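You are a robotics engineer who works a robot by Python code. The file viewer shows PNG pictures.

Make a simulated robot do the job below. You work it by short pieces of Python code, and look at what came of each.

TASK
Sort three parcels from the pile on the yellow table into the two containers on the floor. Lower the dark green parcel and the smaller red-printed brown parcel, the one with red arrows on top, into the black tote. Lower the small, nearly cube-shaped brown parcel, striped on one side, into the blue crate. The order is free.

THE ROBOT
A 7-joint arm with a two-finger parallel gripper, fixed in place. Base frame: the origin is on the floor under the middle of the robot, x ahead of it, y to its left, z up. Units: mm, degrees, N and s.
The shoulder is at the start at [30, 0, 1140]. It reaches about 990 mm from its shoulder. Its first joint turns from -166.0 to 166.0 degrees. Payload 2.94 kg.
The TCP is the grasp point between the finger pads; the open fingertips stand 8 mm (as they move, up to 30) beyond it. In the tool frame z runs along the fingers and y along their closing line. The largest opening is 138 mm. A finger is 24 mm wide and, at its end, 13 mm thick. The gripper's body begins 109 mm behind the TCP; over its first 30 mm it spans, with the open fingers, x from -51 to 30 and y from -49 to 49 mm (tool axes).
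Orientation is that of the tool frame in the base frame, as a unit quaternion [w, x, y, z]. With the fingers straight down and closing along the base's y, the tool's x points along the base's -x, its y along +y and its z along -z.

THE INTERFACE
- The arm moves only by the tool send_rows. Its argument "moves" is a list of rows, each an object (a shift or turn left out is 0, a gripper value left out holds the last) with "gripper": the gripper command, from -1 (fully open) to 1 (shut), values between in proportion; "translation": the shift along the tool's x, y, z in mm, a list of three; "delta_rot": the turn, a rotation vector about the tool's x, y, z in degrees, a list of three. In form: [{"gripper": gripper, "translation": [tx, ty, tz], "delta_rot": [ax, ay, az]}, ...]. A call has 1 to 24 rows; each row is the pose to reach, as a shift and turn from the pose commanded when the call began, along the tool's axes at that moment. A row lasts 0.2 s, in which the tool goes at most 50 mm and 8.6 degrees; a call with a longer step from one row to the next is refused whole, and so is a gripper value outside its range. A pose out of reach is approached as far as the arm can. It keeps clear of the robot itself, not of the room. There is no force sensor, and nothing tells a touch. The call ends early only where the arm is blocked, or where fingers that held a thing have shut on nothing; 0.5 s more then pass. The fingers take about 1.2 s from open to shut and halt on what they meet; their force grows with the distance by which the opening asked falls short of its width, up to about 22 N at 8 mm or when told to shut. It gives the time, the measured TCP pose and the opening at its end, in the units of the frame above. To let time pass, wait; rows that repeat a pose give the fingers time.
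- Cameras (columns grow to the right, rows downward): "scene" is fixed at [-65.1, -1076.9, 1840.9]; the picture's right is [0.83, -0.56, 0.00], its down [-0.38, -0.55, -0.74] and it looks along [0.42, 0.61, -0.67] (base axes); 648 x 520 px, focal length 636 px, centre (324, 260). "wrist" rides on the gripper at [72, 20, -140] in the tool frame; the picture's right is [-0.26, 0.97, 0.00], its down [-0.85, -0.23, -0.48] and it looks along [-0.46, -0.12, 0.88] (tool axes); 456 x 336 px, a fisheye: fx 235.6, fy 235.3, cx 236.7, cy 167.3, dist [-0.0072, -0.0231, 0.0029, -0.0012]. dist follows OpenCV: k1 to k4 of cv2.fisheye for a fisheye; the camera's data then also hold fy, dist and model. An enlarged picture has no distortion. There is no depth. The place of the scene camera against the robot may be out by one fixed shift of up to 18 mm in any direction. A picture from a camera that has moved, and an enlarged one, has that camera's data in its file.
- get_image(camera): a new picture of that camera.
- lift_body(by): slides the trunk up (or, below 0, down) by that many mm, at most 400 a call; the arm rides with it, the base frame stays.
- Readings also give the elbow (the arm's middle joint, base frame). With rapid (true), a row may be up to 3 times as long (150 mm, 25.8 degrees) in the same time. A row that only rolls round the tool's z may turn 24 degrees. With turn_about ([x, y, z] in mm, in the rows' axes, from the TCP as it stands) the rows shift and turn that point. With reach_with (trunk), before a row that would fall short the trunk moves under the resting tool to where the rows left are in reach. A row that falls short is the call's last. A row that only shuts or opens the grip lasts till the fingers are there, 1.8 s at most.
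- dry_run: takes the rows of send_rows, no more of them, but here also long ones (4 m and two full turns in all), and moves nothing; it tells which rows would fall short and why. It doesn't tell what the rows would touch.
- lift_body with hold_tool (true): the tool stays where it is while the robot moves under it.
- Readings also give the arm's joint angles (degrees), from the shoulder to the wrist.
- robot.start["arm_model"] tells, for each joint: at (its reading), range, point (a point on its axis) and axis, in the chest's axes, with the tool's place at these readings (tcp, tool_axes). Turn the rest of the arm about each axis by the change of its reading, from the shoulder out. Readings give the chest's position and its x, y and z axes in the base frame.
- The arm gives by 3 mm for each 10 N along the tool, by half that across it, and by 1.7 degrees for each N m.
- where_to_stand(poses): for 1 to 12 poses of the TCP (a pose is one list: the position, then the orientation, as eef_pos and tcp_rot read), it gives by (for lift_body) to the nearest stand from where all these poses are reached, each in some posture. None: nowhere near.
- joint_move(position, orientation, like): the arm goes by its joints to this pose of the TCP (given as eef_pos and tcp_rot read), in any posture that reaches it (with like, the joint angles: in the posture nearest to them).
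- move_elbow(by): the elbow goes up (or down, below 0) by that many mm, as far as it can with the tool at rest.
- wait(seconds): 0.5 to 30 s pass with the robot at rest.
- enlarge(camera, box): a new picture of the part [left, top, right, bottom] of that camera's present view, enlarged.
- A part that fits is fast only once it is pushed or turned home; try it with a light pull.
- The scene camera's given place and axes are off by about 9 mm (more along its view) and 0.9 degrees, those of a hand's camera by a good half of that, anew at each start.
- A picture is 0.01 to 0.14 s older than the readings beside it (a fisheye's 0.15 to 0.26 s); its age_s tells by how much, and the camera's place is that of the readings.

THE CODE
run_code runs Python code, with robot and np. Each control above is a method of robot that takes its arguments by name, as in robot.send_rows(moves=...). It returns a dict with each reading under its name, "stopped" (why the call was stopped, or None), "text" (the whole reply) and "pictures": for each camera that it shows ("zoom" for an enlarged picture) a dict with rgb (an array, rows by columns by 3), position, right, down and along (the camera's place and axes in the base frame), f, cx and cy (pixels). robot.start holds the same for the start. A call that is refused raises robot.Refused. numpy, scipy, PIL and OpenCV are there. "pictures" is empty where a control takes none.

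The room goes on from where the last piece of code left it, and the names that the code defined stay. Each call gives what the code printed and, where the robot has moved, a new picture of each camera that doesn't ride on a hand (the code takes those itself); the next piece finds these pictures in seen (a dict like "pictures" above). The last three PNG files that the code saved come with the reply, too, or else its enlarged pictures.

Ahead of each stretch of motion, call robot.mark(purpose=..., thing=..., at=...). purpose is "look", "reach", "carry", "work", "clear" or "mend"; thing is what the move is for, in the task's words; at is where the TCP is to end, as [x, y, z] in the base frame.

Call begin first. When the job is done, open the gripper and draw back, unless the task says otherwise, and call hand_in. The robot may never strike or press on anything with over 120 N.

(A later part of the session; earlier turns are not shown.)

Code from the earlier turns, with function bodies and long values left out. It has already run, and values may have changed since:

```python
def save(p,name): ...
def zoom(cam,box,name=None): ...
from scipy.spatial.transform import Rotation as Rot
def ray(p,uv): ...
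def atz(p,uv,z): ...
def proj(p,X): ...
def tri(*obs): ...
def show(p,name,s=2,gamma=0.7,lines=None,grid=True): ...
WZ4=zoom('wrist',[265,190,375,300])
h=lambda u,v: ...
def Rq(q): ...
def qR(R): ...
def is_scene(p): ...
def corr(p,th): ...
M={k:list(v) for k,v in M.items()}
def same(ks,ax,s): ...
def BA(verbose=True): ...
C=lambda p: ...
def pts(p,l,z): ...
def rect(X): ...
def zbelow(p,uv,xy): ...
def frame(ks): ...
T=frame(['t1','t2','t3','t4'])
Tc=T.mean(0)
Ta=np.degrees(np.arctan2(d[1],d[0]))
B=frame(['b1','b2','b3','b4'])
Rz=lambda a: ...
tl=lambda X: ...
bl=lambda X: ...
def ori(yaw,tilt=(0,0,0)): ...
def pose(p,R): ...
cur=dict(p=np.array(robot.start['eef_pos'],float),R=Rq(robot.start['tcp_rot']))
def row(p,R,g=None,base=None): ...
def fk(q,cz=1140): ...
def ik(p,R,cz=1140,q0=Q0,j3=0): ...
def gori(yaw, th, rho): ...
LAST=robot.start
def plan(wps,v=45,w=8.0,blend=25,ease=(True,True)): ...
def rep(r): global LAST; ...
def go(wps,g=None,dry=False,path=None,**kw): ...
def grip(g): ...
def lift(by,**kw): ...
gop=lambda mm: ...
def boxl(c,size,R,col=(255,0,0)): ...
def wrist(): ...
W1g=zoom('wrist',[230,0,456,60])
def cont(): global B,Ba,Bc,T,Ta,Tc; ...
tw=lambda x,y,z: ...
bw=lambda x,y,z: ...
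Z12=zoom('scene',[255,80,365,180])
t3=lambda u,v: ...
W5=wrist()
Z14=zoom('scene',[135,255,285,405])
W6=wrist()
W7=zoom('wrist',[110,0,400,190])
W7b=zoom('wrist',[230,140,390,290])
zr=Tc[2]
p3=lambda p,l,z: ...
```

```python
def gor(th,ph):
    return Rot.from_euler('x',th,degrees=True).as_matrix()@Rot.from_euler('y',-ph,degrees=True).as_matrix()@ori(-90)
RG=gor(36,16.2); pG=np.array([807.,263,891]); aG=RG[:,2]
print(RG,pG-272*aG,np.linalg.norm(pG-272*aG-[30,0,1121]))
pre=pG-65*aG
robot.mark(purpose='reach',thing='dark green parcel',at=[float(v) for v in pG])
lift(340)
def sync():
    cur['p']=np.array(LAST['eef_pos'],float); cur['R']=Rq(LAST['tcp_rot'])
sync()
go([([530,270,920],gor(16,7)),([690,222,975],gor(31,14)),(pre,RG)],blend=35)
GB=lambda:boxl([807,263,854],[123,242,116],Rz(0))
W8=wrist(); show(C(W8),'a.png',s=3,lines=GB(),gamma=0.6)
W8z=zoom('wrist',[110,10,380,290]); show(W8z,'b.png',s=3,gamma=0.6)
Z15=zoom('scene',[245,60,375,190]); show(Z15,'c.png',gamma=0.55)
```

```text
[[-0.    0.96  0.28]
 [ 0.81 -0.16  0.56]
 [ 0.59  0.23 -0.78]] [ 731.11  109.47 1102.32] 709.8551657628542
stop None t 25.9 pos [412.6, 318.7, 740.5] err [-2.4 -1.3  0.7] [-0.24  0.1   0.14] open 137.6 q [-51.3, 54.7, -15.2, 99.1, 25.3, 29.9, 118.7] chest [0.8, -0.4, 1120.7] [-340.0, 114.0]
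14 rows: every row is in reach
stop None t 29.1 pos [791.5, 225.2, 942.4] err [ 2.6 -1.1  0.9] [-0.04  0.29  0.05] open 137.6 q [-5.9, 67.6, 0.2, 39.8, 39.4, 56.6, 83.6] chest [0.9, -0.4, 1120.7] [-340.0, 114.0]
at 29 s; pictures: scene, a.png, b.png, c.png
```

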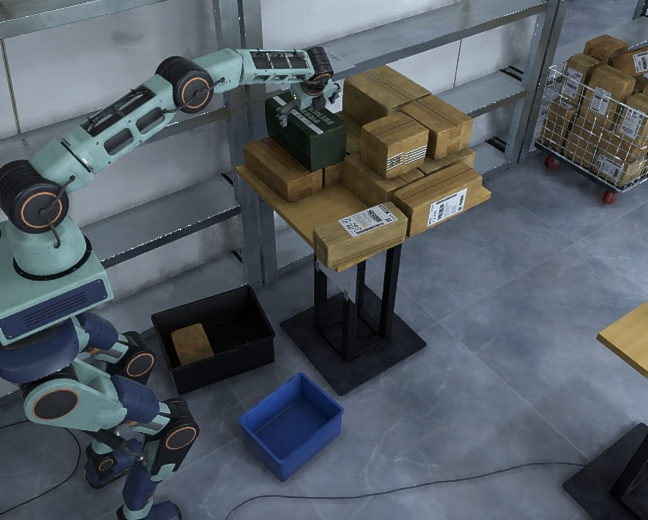

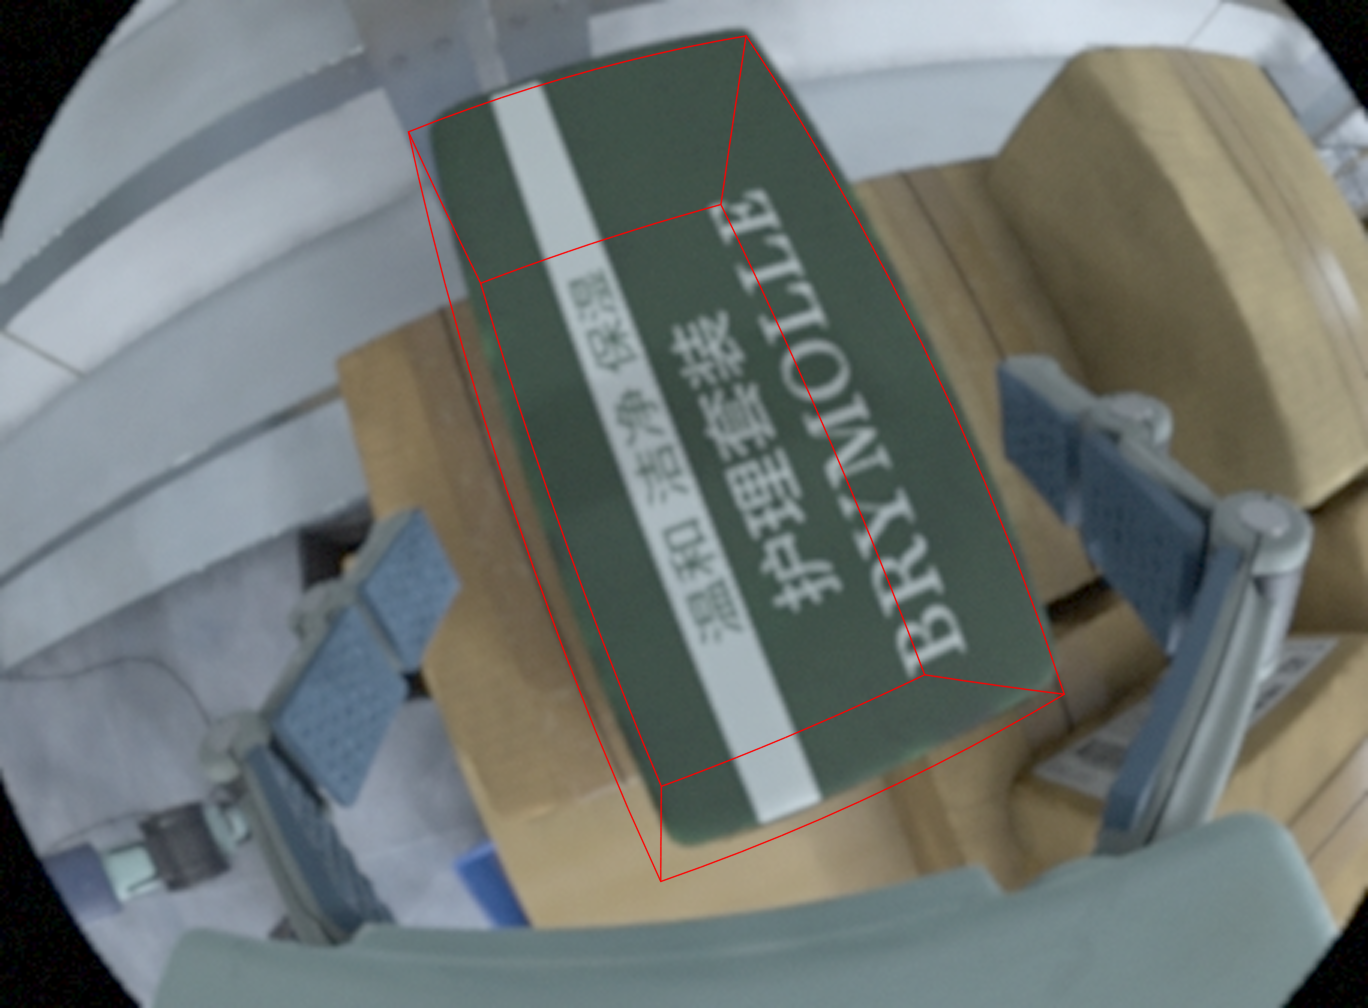

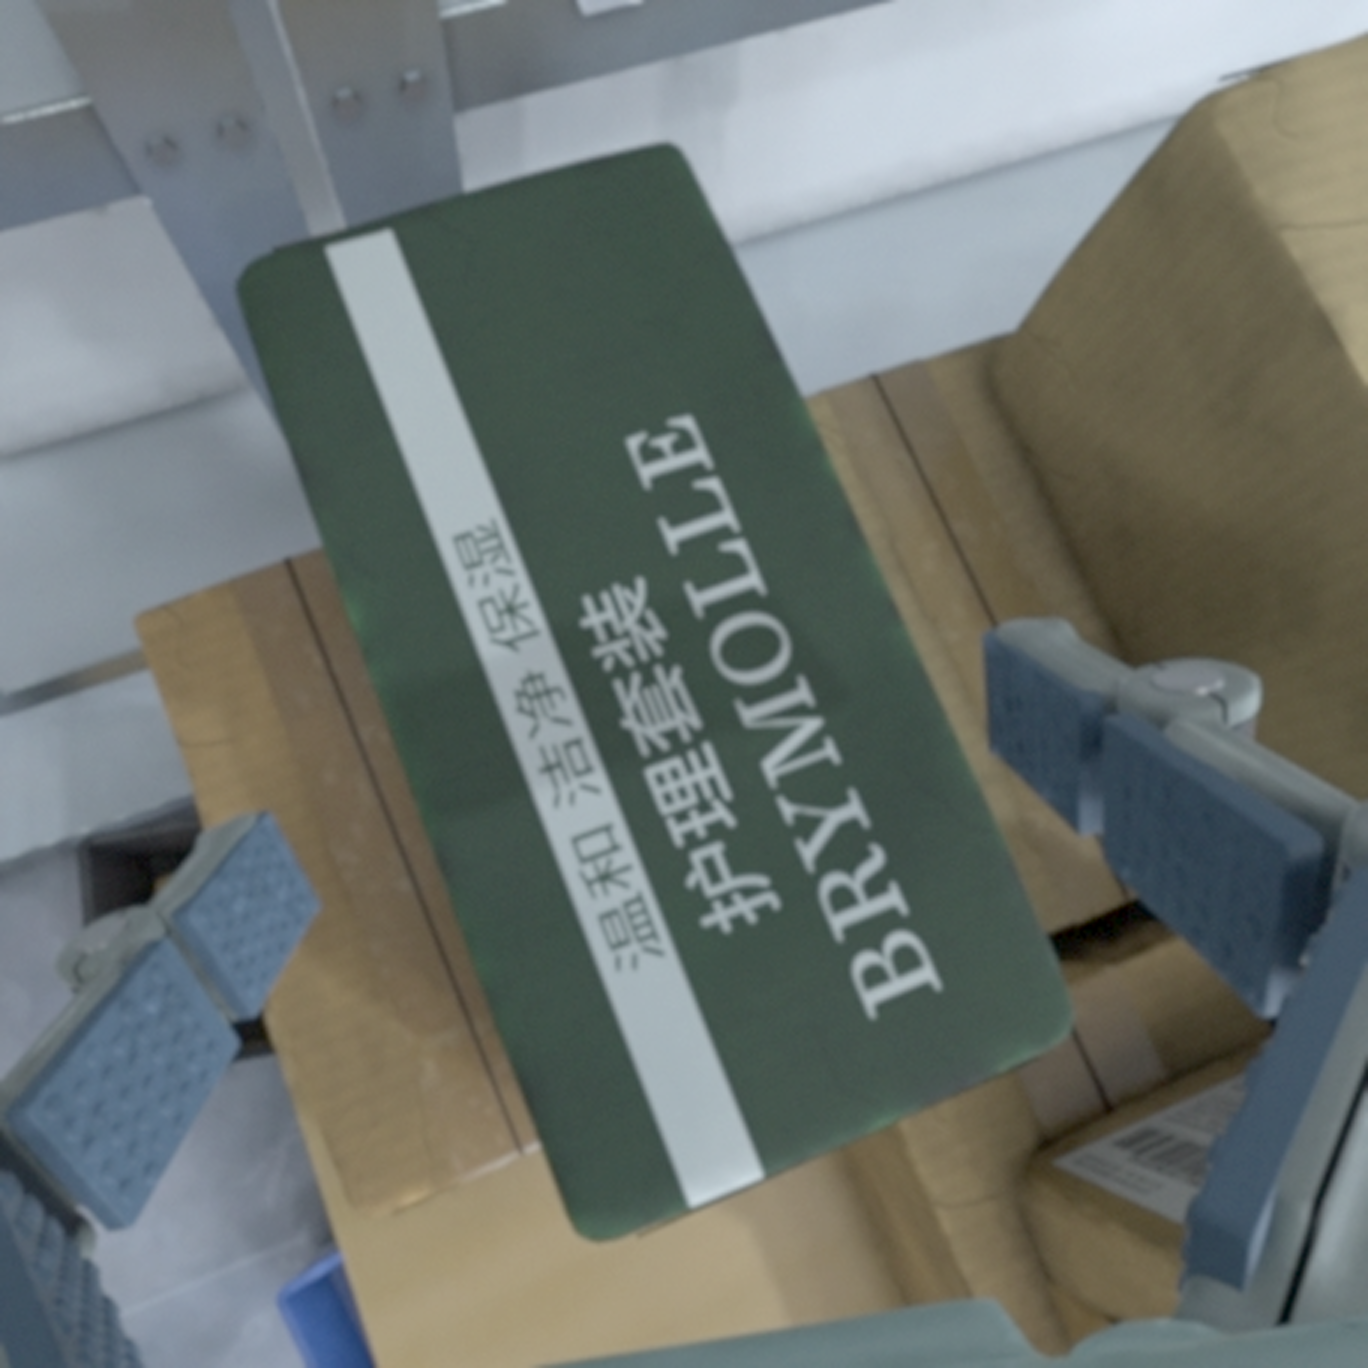

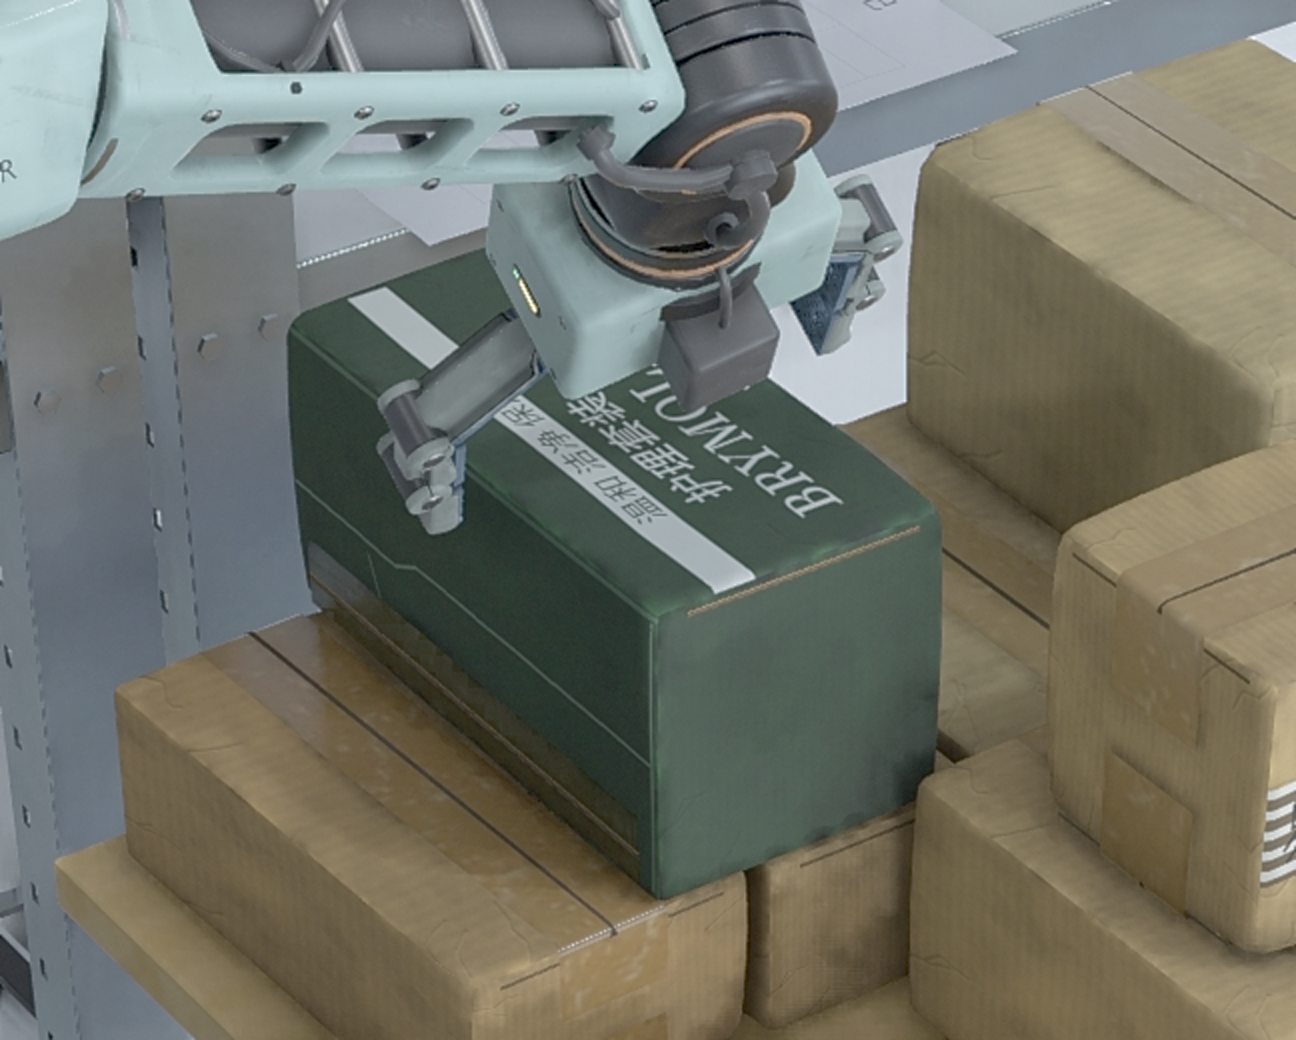

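```python
GF=dict(g1=((326,247),(258,181)),g2=((391,230),(307,166)),g3=((689,1207),(737,562)),g4=((764,1174),(788,543)),g5=((876,1019),(851,465)),g6=((940,990),(900,447)),g7=((694,416),(598,219)),g8=((627,436),(548,235)),u1=((521,1152),(606,1005)),u2=((289,560),(131,615)))
for k,(a,b) in GF.items():
    print(k,*tri((C(W8z),t3(*a)),(C(Z12),h(*b))))
    M[k]=[(W8z,t3(*a)),(Z12,h(*b))]
M['g3'].append((W1g,h(697,49)));M['g3'].append((WZ4,h(770,119)));M['g4'].append((WZ4,h(768,162)));M.pop('gs1');M.pop('gs2')
M['u1'].append((W1g,h(67,548)))
M['pad7']=[(W8z,t3(989,748)),(Z15,h(818,356))]
TH,P=BA(); cont()
Rm=Rq(LAST['tcp_rot']);pm=np.array(LAST['eef_pos'])
print('pad7 tool',(P['pad7']-pm)@Rm)
zt=np.mean([P['g%d'%i][2] for i in range(1,9)]); print(zt)
for dz in (0,-3,-6):
  print(dz,'near',p3(W8z,[(240,295),(300,480),(380,700),(430,840),(500,1040),(570,1215)],zt+dz)[:,:2].round(1).tolist())
  print('far',p3(W8z,[(686,160),(800,392),(870,545),(935,680),(1000,830),(1070,1000)],zt+dz)[:,:2].round(1).tolist())
  print('ends',p3(W8z,[(280,247),(460,192),(650,144),(610,1241),(850,1141),(1050,1050)],zt+dz)[:,:2].round(1).tolist())
```

```text
g1 [776.7 388.5 908. ] [0.9, 0.9]
g2 [793.7 390.  906.5] [0.8, 0.8]
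g3 [775.2 147.  910. ] [0.6, 0.6]
g4 [791.8 147.  909.9] [1.0, 1.0]
g5 [826.5 167.2 911.3] [1.4, 1.4]
g6 [842.4 167.4 911.2] [1.4, 1.4]
g7 [846.4 317.7 906.2] [1.3, 1.3]
g8 [828.7 317.2 907. ] [0.7, 0.7]
u1 [731.2 146.5 787.7] [0.0, 0.0]
u2 [723.6 383.  787.3] [0.2, 0.2]
th [ -4.18 -14.05  -0.97  -1.42   0.7    0.32  -0.76   3.15   2.47  -0.18
   0.23  -0.03] sd [2.24 2.99 2.17 0.08 0.07 0.07 0.52 0.78 0.88 0.05 0.06 0.06] cost 57.322930039536985
lab1 [682.5 -74.4 809. ] [0.6 0.6 1.3] [-0.5 -0.2] [-0.7  0.7] [ 0.1 -0.4]
lab2 [ 676.3 -147.8  808.9] [0.6 0.6 1.3] [-0.1 -0.2] [-0.4  0.5] [-0.3 -0.3]
lab3 [ 810.5 -159.3  810.1] [0.7 0.7 1.3] [ 0.  -0.4] [-0.9  0.8] [-0.8 -1.2]
lab4 [817.  -86.1 809.2] [0.7 0.6 1.3] [ 0.1 -0.7] [-0.9 -0.1] [-0.3 -0.5]
arr1 [708.   42.7 807.6] [0.6 0.6 1.4] [ 0.3 -0.2] [-0.4  0.4] [-0.8 -0.4]
arr2 [708.5  25.3 806.8] [0.6 0.6 1.4] [ 0.2 -0.1] [-0.2  0.3] [-0.5 -0.3]
bar1 [669.1  50.3 806.8] [0.5 0.6 1.4] [ 0.3 -0.6] [-0.5 -0.9] [ 0.2 -0.1]
bar2 [669.6  16.1 808.5] [0.6 0.6 1.4] [-1.1 -0.1] [-0.2 -0.3] [1.5 0.3]
cube1 [871.3  28.2 935.7] [1.4 1.1 1.7] [-0.4  1.5] [0.6 1.6]
cube2 [1009.    27.5  938. ] [1.6 1.1 1.5] [-0.   0.2] [0.1 0.2]
under [914.9 -69.6 824.7] [1.3 1.  1.6] [ 0.  -0.1] [-0.  -0.1]
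f1 [ 687.2 -301.7   -0.5] [3.4 3.4 2. ] [ 1.1 -2.6] [-2.7 -2.8]
f2 [ 723.4 -365.5   -0.1] [3.1 3.  2. ] [ 0.7 -0.5] [-0.3 -1.3]
f3 [ 803.9 -446.3    0. ] [3.2 3.  2. ] [ 0.1 -0. ] [ 0.  -0.2]
p1 [1079.7 -726.9    7. ] [2.3 1.9 2.4] [ 0.2 -0.2] [-0.1 -0.5]
p2 [1471.3 -733.5   10. ] [3.3 2.3 2.9] [0.3 0.5] [ 1.2 -0.3]
tc1 [1001.1 -661.5  721.8] [1.6 1.4 1.8] [-0.  0.] [0. 0.]
tc2 [1000.7 -660.6  703.6] [1.7 1.4 1.9] [-0.4  0.6] [0.2 0.8]
leg [811.9  23.5   9.5] [1.5 1.5 2.1] [0.2 0.4] [0.3 0.2] [-0.3 -0.3]
p3 [716.2 -73.9   7.2] [1.6 1.7 2.5] [-0.4  0.2] [0.  0.6]
p4 [715.4 321.3   6. ] [1.7 2.2 2.8] [ 0.2 -0.5] [-0.4 -0.5]
b1 [357.7 -35.4 132.4] [0.9 1.1 1.5] [ 0.7 -0.4] [-0.7 -1.6] [ 0.3 -0.5]
b2 [602.4   1.6 132.2] [1.1 1.2 1.5] [ 1.3 -0.9] [1.1 1.1] [-1.9  0.8]
b3 [ 631.6 -183.5  132.4] [1.  1.2 1.5] [ 0.1 -0.7] [-0.4  1.2] [-1.   0.1]
b4 [ 385.8 -221.3  132.5] [1.  1.3 1.5] [ 0.7 -0.6] [-0.9 -0.6] [-0.4 -0.5]
t1 [264.  253.2 149.9] [0.8 1.1 1.8] [-0.4  0.4] [-0.2  0.7] [-0.2 -0.7]
t2 [311.  498.9 149.7] [0.9 1.  1.8] [-0.7  0.4] [0.3 0.5] [ 0.6 -0.2]
t3 [654.3 433.6 148.6] [1.  0.9 1.8] [ 0.1 -0.8] [ 0.2 -0.4] [ 1.5 -0.2] [-2.  1.]
t4 [606.6 187.9 149.2] [0.9 1.  1.7] [-0.1  0.1] [-0.2 -0.6] [ 0.7 -0.2]
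s1 [730.8 548.5  17.9] [1.6 1.6 3.1] [0.1 0.9] [ 0.3 -0.6] [ 0.6 -0.2]
s2 [759.  548.8  17.6] [1.7 1.6 3. ] [0.2 0.9] [ 0.2 -0.9] [ 0.5 -0.2]
pad1 [ 492.7  -17.4 1113.9] [0.6 0.6 1.6] [0.4 1.4] [ 1.3 -1.4]
pad2 [ 516.   -17.4 1113.9] [0.7 0.7 1.6] [-1.2  2. ] [ 1.  -0.1]
pad3 [ 492.7 -155.  1113.9] [0.6 0.7 1.6] [-0.1 -0.4]
pad4 [ 516.  -155.  1113.9] [0.7 0.8 1.6] [ 0.2 -1.3]
pad5 [753.2  51.8 847.6] [1.3 1.2 2.4] [-0.4  0.3] [0.3 0.1]
pad6 [753.7  28.7 847.3] [1.3 1.4 2.2] [-0.3  0.2] [0.2 0.1]
harr [399.7 335.  362.6] [0.6 0.9 1.5] [-0.3  0.1] [ 0.2 -0. ]
hbar [360.1 336.1 367.4] [0.8 1.  1.5] [-1.8  0. ] [ 0.9 -0.1]
g1 [775.2 381.1 917.9] [0.9 2.1 2. ] [0.3 0.3] [-0.3 -0.3]
g2 [791.8 381.8 916.9] [1.  2.3 2.1] [0.3 0.3] [-0.3 -0.3]
g3 [774.3 144.  917.9] [0.6 0.6 1.5] [ 0.4 -0. ] [ 0.  -0.2] [-0.3  0.1] [2.5 1.5]
g4 [790.7 143.7 917.5] [0.6 0.7 1.5] [-0.2  0.4] [0.9 0.4] [ 1.1 -0.4]
g5 [824.9 163.8 919. ] [0.7 0.9 1.5] [-0.8  0. ] [ 0.6 -0.2]
g6 [840.8 164.  918.8] [0.8 0.9 1.5] [-0.5  0. ] [ 0.4 -0.2]
g7 [843.1 310.3 917. ] [1.3 2.  2.2] [-1.2 -0.2] [ 0.9 -0. ]
g8 [825.9 310.  917.7] [1.1 1.9 2.1] [-0.4 -0.1] [0.4 0. ]
u1 [729.5 142.4 796.3] [0.6 0.7 1.5] [0.2 1.7] [-0.8  0.5] [ 1.3 -0.8]
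u2 [722.7 377.4 796.9] [0.9 1.8 2. ] [-0. -0.] [0. 0.]
pad7 [858.9 207.  948.4] [2.1 1.7 2.9] [ 1.9 -0.3] [-2.2  1.4]
tote [458.97 343.41 149.35] -10.780260022735288
blue [ 494.38 -109.64  132.36] 8.671944206577376
pad7 tool [-11.11  69.07   3.57]
917.8259001839615
0 near [[751.7, 375.1], [750.3, 324.1], [750.4, 267.6], [750.3, 234.1], [749.9, 189.3], [751.2, 152.0]]
far [[869.6, 378.0], [870.9, 306.9], [870.6, 263.9], [870.9, 227.8], [869.8, 190.4], [867.8, 150.9]]
ends [[764.6, 384.9], [811.3, 386.5], [862.5, 385.4], [756.8, 144.4], [810.3, 143.0], [858.8, 143.1]]
-3 near [[751.4, 378.0], [749.9, 326.2], [750.1, 268.7], [750.0, 234.7], [749.5, 189.1], [750.9, 151.2]]
far [[871.3, 381.0], [872.6, 308.7], [872.2, 264.9], [872.6, 228.3], [871.5, 190.3], [869.4, 150.0]]
ends [[764.5, 388.0], [812.0, 389.6], [864.1, 388.5], [756.6, 143.4], [810.9, 142.0], [860.2, 142.2]]
-6 near [[751.1, 381.0], [749.6, 328.3], [749.7, 269.9], [749.6, 235.3], [749.2, 189.0], [750.5, 150.4]]
far [[873.0, 384.0], [874.3, 310.4], [873.9, 266.0], [874.3, 228.7], [873.1, 190.1], [871.1, 149.2]]
ends [[764.4, 391.1], [812.7, 392.8], [865.6, 391.6], [756.4, 142.5], [811.6, 141.0], [861.7, 141.2]]
at 29 s; pictures: none, as the robot has not moved
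```

```python
sync()
RG=gor(37.5,17.0); pG=np.array([811.5,263,893]); aG=RG[:,2]
print(np.linalg.norm(pG-272*aG-[30,0,1121]))
robot.mark(purpose='reach',thing='dark green parcel',at=[float(v) for v in pG])
go([([809,245,916],RG)],v=25)
GB=lambda:boxl([810.6,264,857],[123.6,244,121],Rz(0))
W9z=zoom('wrist',[100,20,400,300]); show(C(W9z),'b.png',s=3,gamma=0.6,lines=GB())
Z16=zoom('scene',[262,75,352,160]); show(Z16,'c.png',gamma=0.55)
```

```text
710.0626542807905
4 rows: every row is in reach
stop None t 30.3 pos [807.2, 245.2, 915.9] err [-1.8  0.2 -0.1] [ 0.18 -0.16 -0.36] open 137.6 q [-7.0, 74.3, 0.7, 31.7, 40.0, 55.7, 85.4] chest [0.8, -0.4, 1120.7] [-340.0, 114.0]
at 30 s; pictures: scene, b.png, c.png
```

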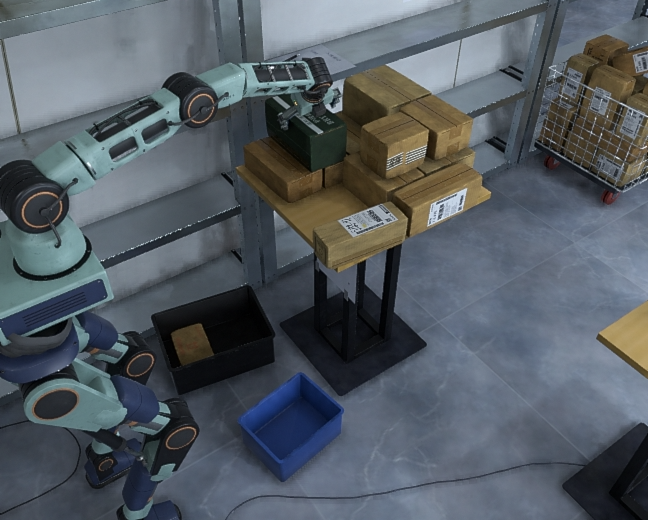

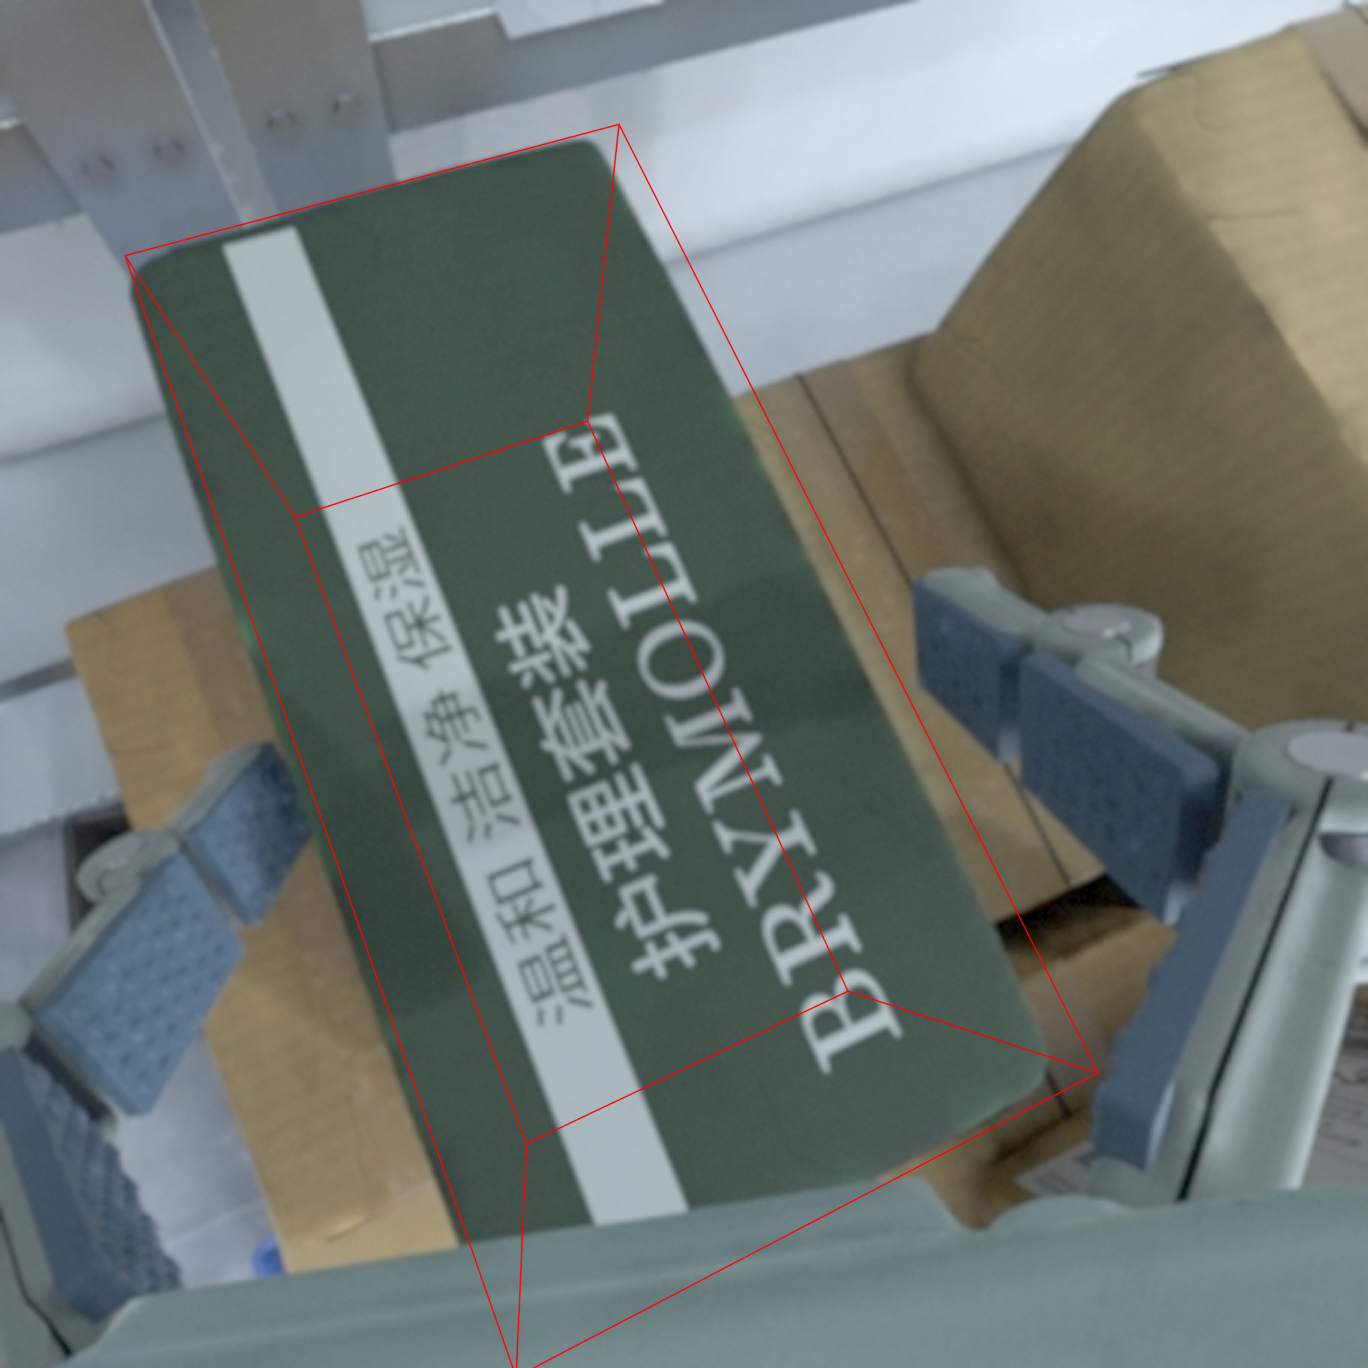

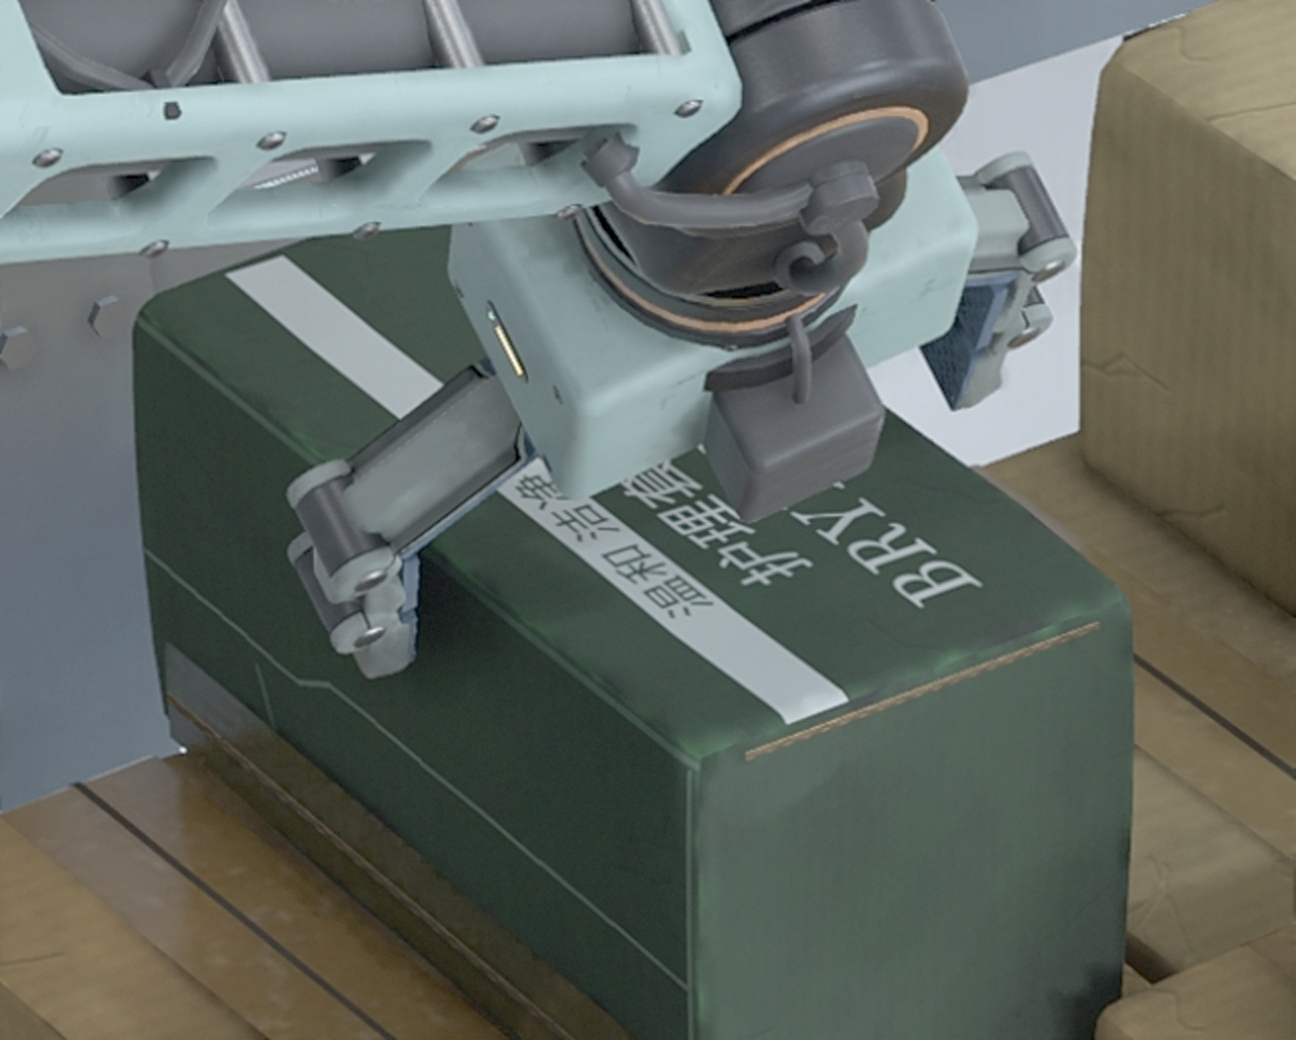

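```python
G9=dict(g1=(223,246),g2=(296,227),g5=(829,1073),g6=(901,1037),g7=(613,415),g8=(543,437))
for k,a in G9.items(): print(k,*tri((C(W9z),t3(*a)),(C(Z12),h(*GF[k][1]))),P[k])
Rm=Rq(LAST['tcp_rot']);pm=np.array(LAST['eef_pos'])
X,e=tri((C(W9z),t3(918,683)),(C(Z16),h(953,410)));print('far tip',X,e,(X-pm)@Rm)
for z in (916,913):
  print(z,'near',p3(W9z,[(215,550),(280,745),(320,860),(400,1085)],z)[:,:2].round(1).tolist(),'far',p3(W9z,[(735,405),(810,565),(870,690),(992,930)],z)[:,:2].round(1).tolist())
for zt_ in (2,8):
  print([ (pm+Rm@[x,y,zt_]).round(1).tolist() for x in (-12,12) for y in (-68.8,68.8)], proj(C(W9z),[pm+Rm@[12,-68.8,zt_],pm+Rm@[-12,68.8,zt_]])*3)
```

```text
g1 [770.9 374.5 922.8] [0.8, 0.8] [775.2  381.07 917.9 ]
g2 [787.5 375.6 921.7] [0.8, 0.8] [791.77 381.8  916.95]
g5 [822.9 163.7 919. ] [1.2, 1.2] [824.92 163.82 918.97]
g6 [839.1 163.8 918.8] [1.1, 1.1] [840.8  163.97 918.78]
g7 [839.1 308.  919.5] [1.4, 1.4] [843.09 310.33 916.97]
g8 [821.7 307.  920.9] [1.6, 1.6] [825.86 309.98 917.71]
far tip [875.5 226.2 921.2] [1.6, 1.6] [-11.57  69.94   5.28]
916 near [[746.1, 310.0], [745.7, 264.5], [745.7, 239.5], [746.1, 194.3]] far [[867.5, 303.6], [866.5, 260.7], [866.0, 229.4], [866.6, 174.0]]
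913 near [[745.4, 311.8], [744.9, 265.4], [745.0, 239.9], [745.4, 193.8]] far [[869.2, 305.3], [868.1, 261.5], [867.7, 229.7], [868.2, 173.2]]
[[742.1, 249.6, 891.0], [873.4, 224.2, 923.2], [742.2, 268.6, 905.6], [873.5, 243.2, 937.8]] [[274.68 742.77]
 [926.83 691.01]]
[[743.9, 253.1, 886.4], [875.2, 227.7, 918.6], [744.0, 272.1, 901.1], [875.3, 246.7, 933.3]] [[284.68 729.61]
 [915.68 679.11]]
at 30 s; pictures: none, as the robot has not moved
```

```python
pG=cur['p']+[-0.3,19,-24.5]
robot.mark(purpose='reach',thing='dark green parcel',at=[float(v) for v in pG])
go([(pG,RG)],v=20)
W10z=zoom('wrist',[100,20,400,300]); show(C(W10z),'a.png',s=2,gamma=0.6)
grip(1)
W11z=zoom('wrist',[100,20,400,300]); show(C(W11z),'b.png',s=3,gamma=0.6)
Z17=zoom('scene',[255,75,365,180]); show(Z17,'c.png',gamma=0.55)
```

```text
4 rows: every row is in reach
stop None t 31.3 pos [808.2, 263.7, 891.7] err [-0.5 -0.3  0.2] [ 0.   -0.26 -0.5 ] open 138.0 q [-8.5, 78.1, 0.5, 27.8, 39.7, 54.8, 86.7] chest [0.8, -0.5, 1120.7] [-340.0, 114.0]
stop None t 32.3 pos [808.9, 263.7, 892.3] err [ 0.2 -0.3  0.8] [-0.02 -0.31 -0.35] open 135.5 q [-8.5, 77.9, 0.6, 28.1, 39.8, 54.5, 86.5] chest [0.8, -0.6, 1120.7] [-340.0, 114.0]
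at 32 s; pictures: scene, a.png, b.png, c.png
```

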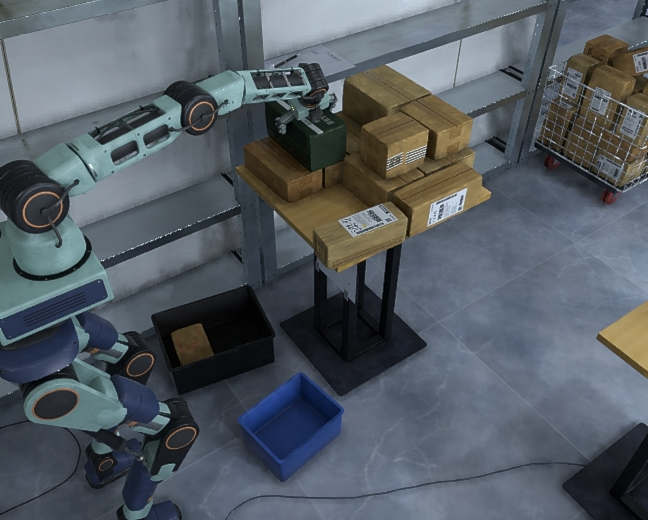

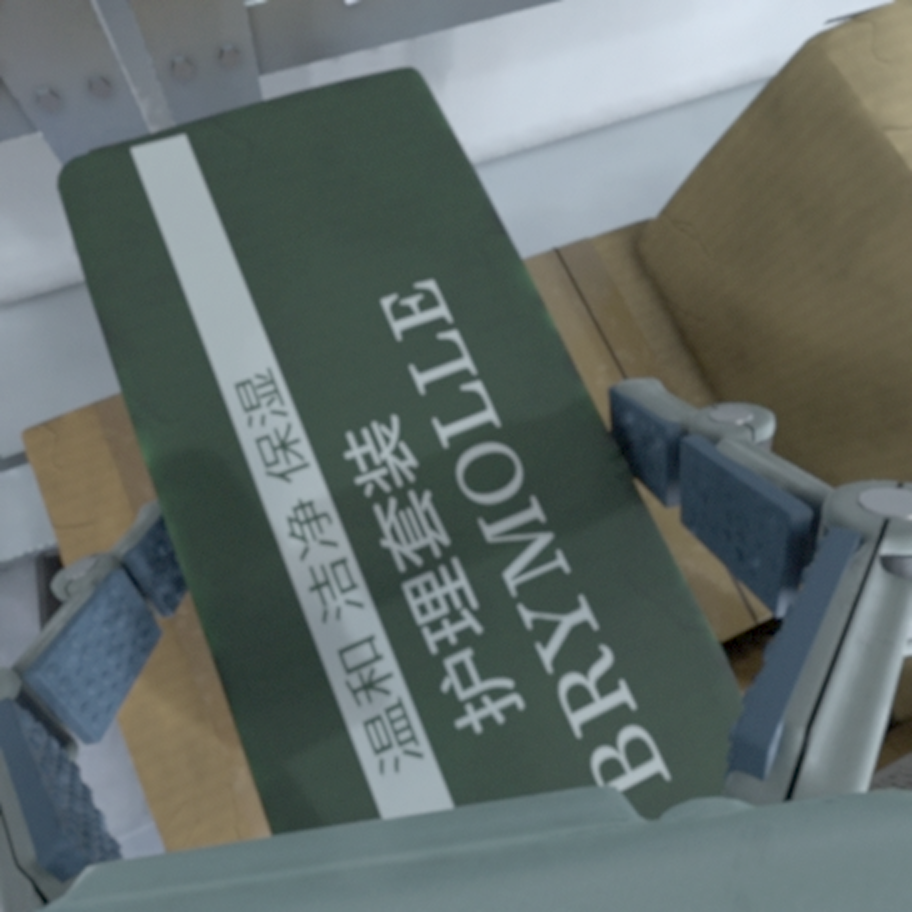

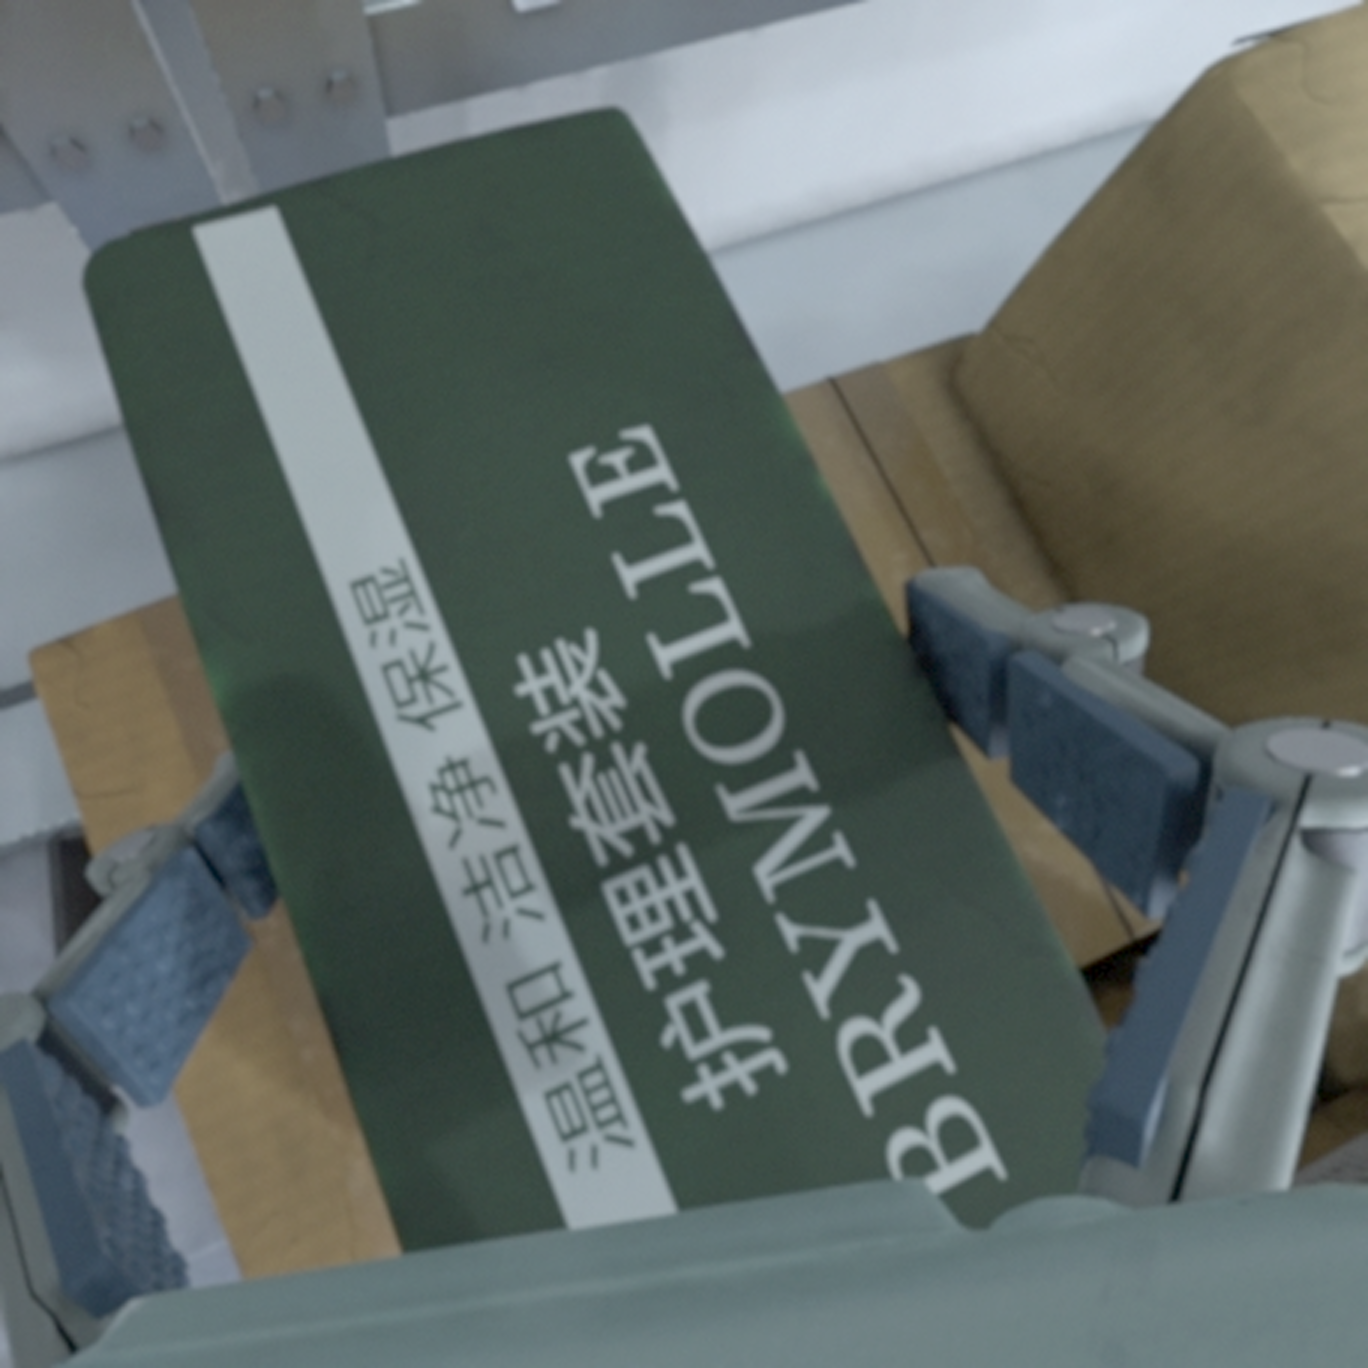

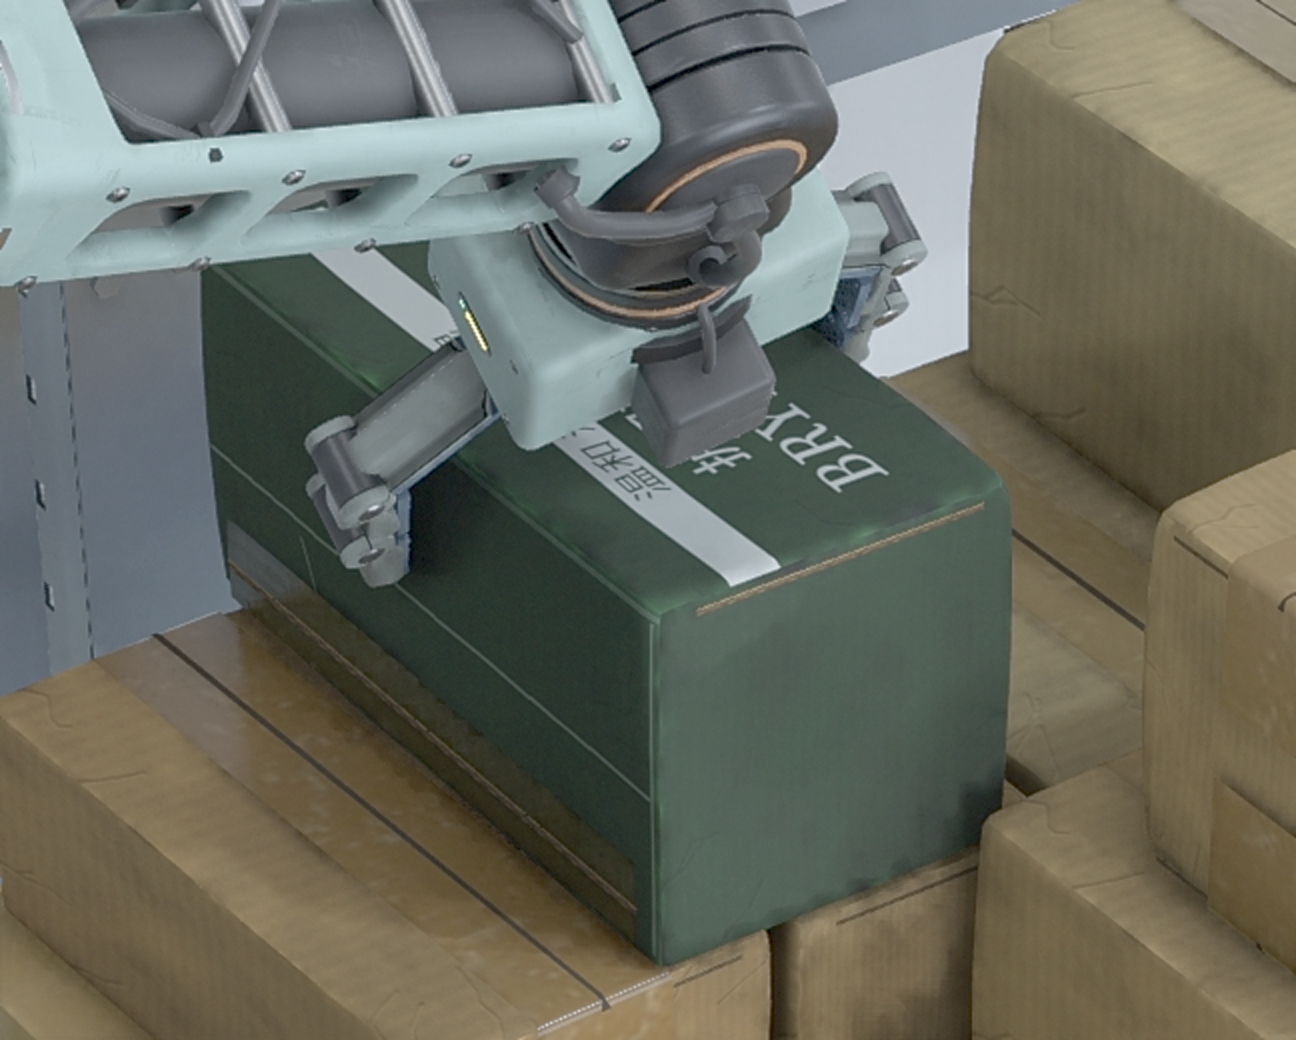

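```python
POSE_G=(np.array(LAST['eef_pos']),Rq(LAST['tcp_rot']))
robot.mark(purpose='carry',thing='dark green parcel',at=[728,260,914])
go([(pG+[-4,0,18],RG),([728,260,914],RG)],v=25,blend=8)
W12z=zoom('wrist',[100,20,400,300]); show(C(W12z),'b.png',s=3,gamma=0.6)
Z18=zoom('scene',[230,75,365,200]); show(Z18,'c.png',gamma=0.55)
```

```text
6 rows: every row is in reach
stop None t 33.9 pos [727.4, 260.6, 911.1] err [-0.6  0.6 -2.9] [0.21 0.15 0.01] open 128.6 q [-5.2, 56.8, 7.3, 68.1, 44.9, 39.2, 72.2] chest [-0.4, 0.5, 1118.5] [-340.0, 114.0]
at 34 s; pictures: scene, b.png, c.png
```

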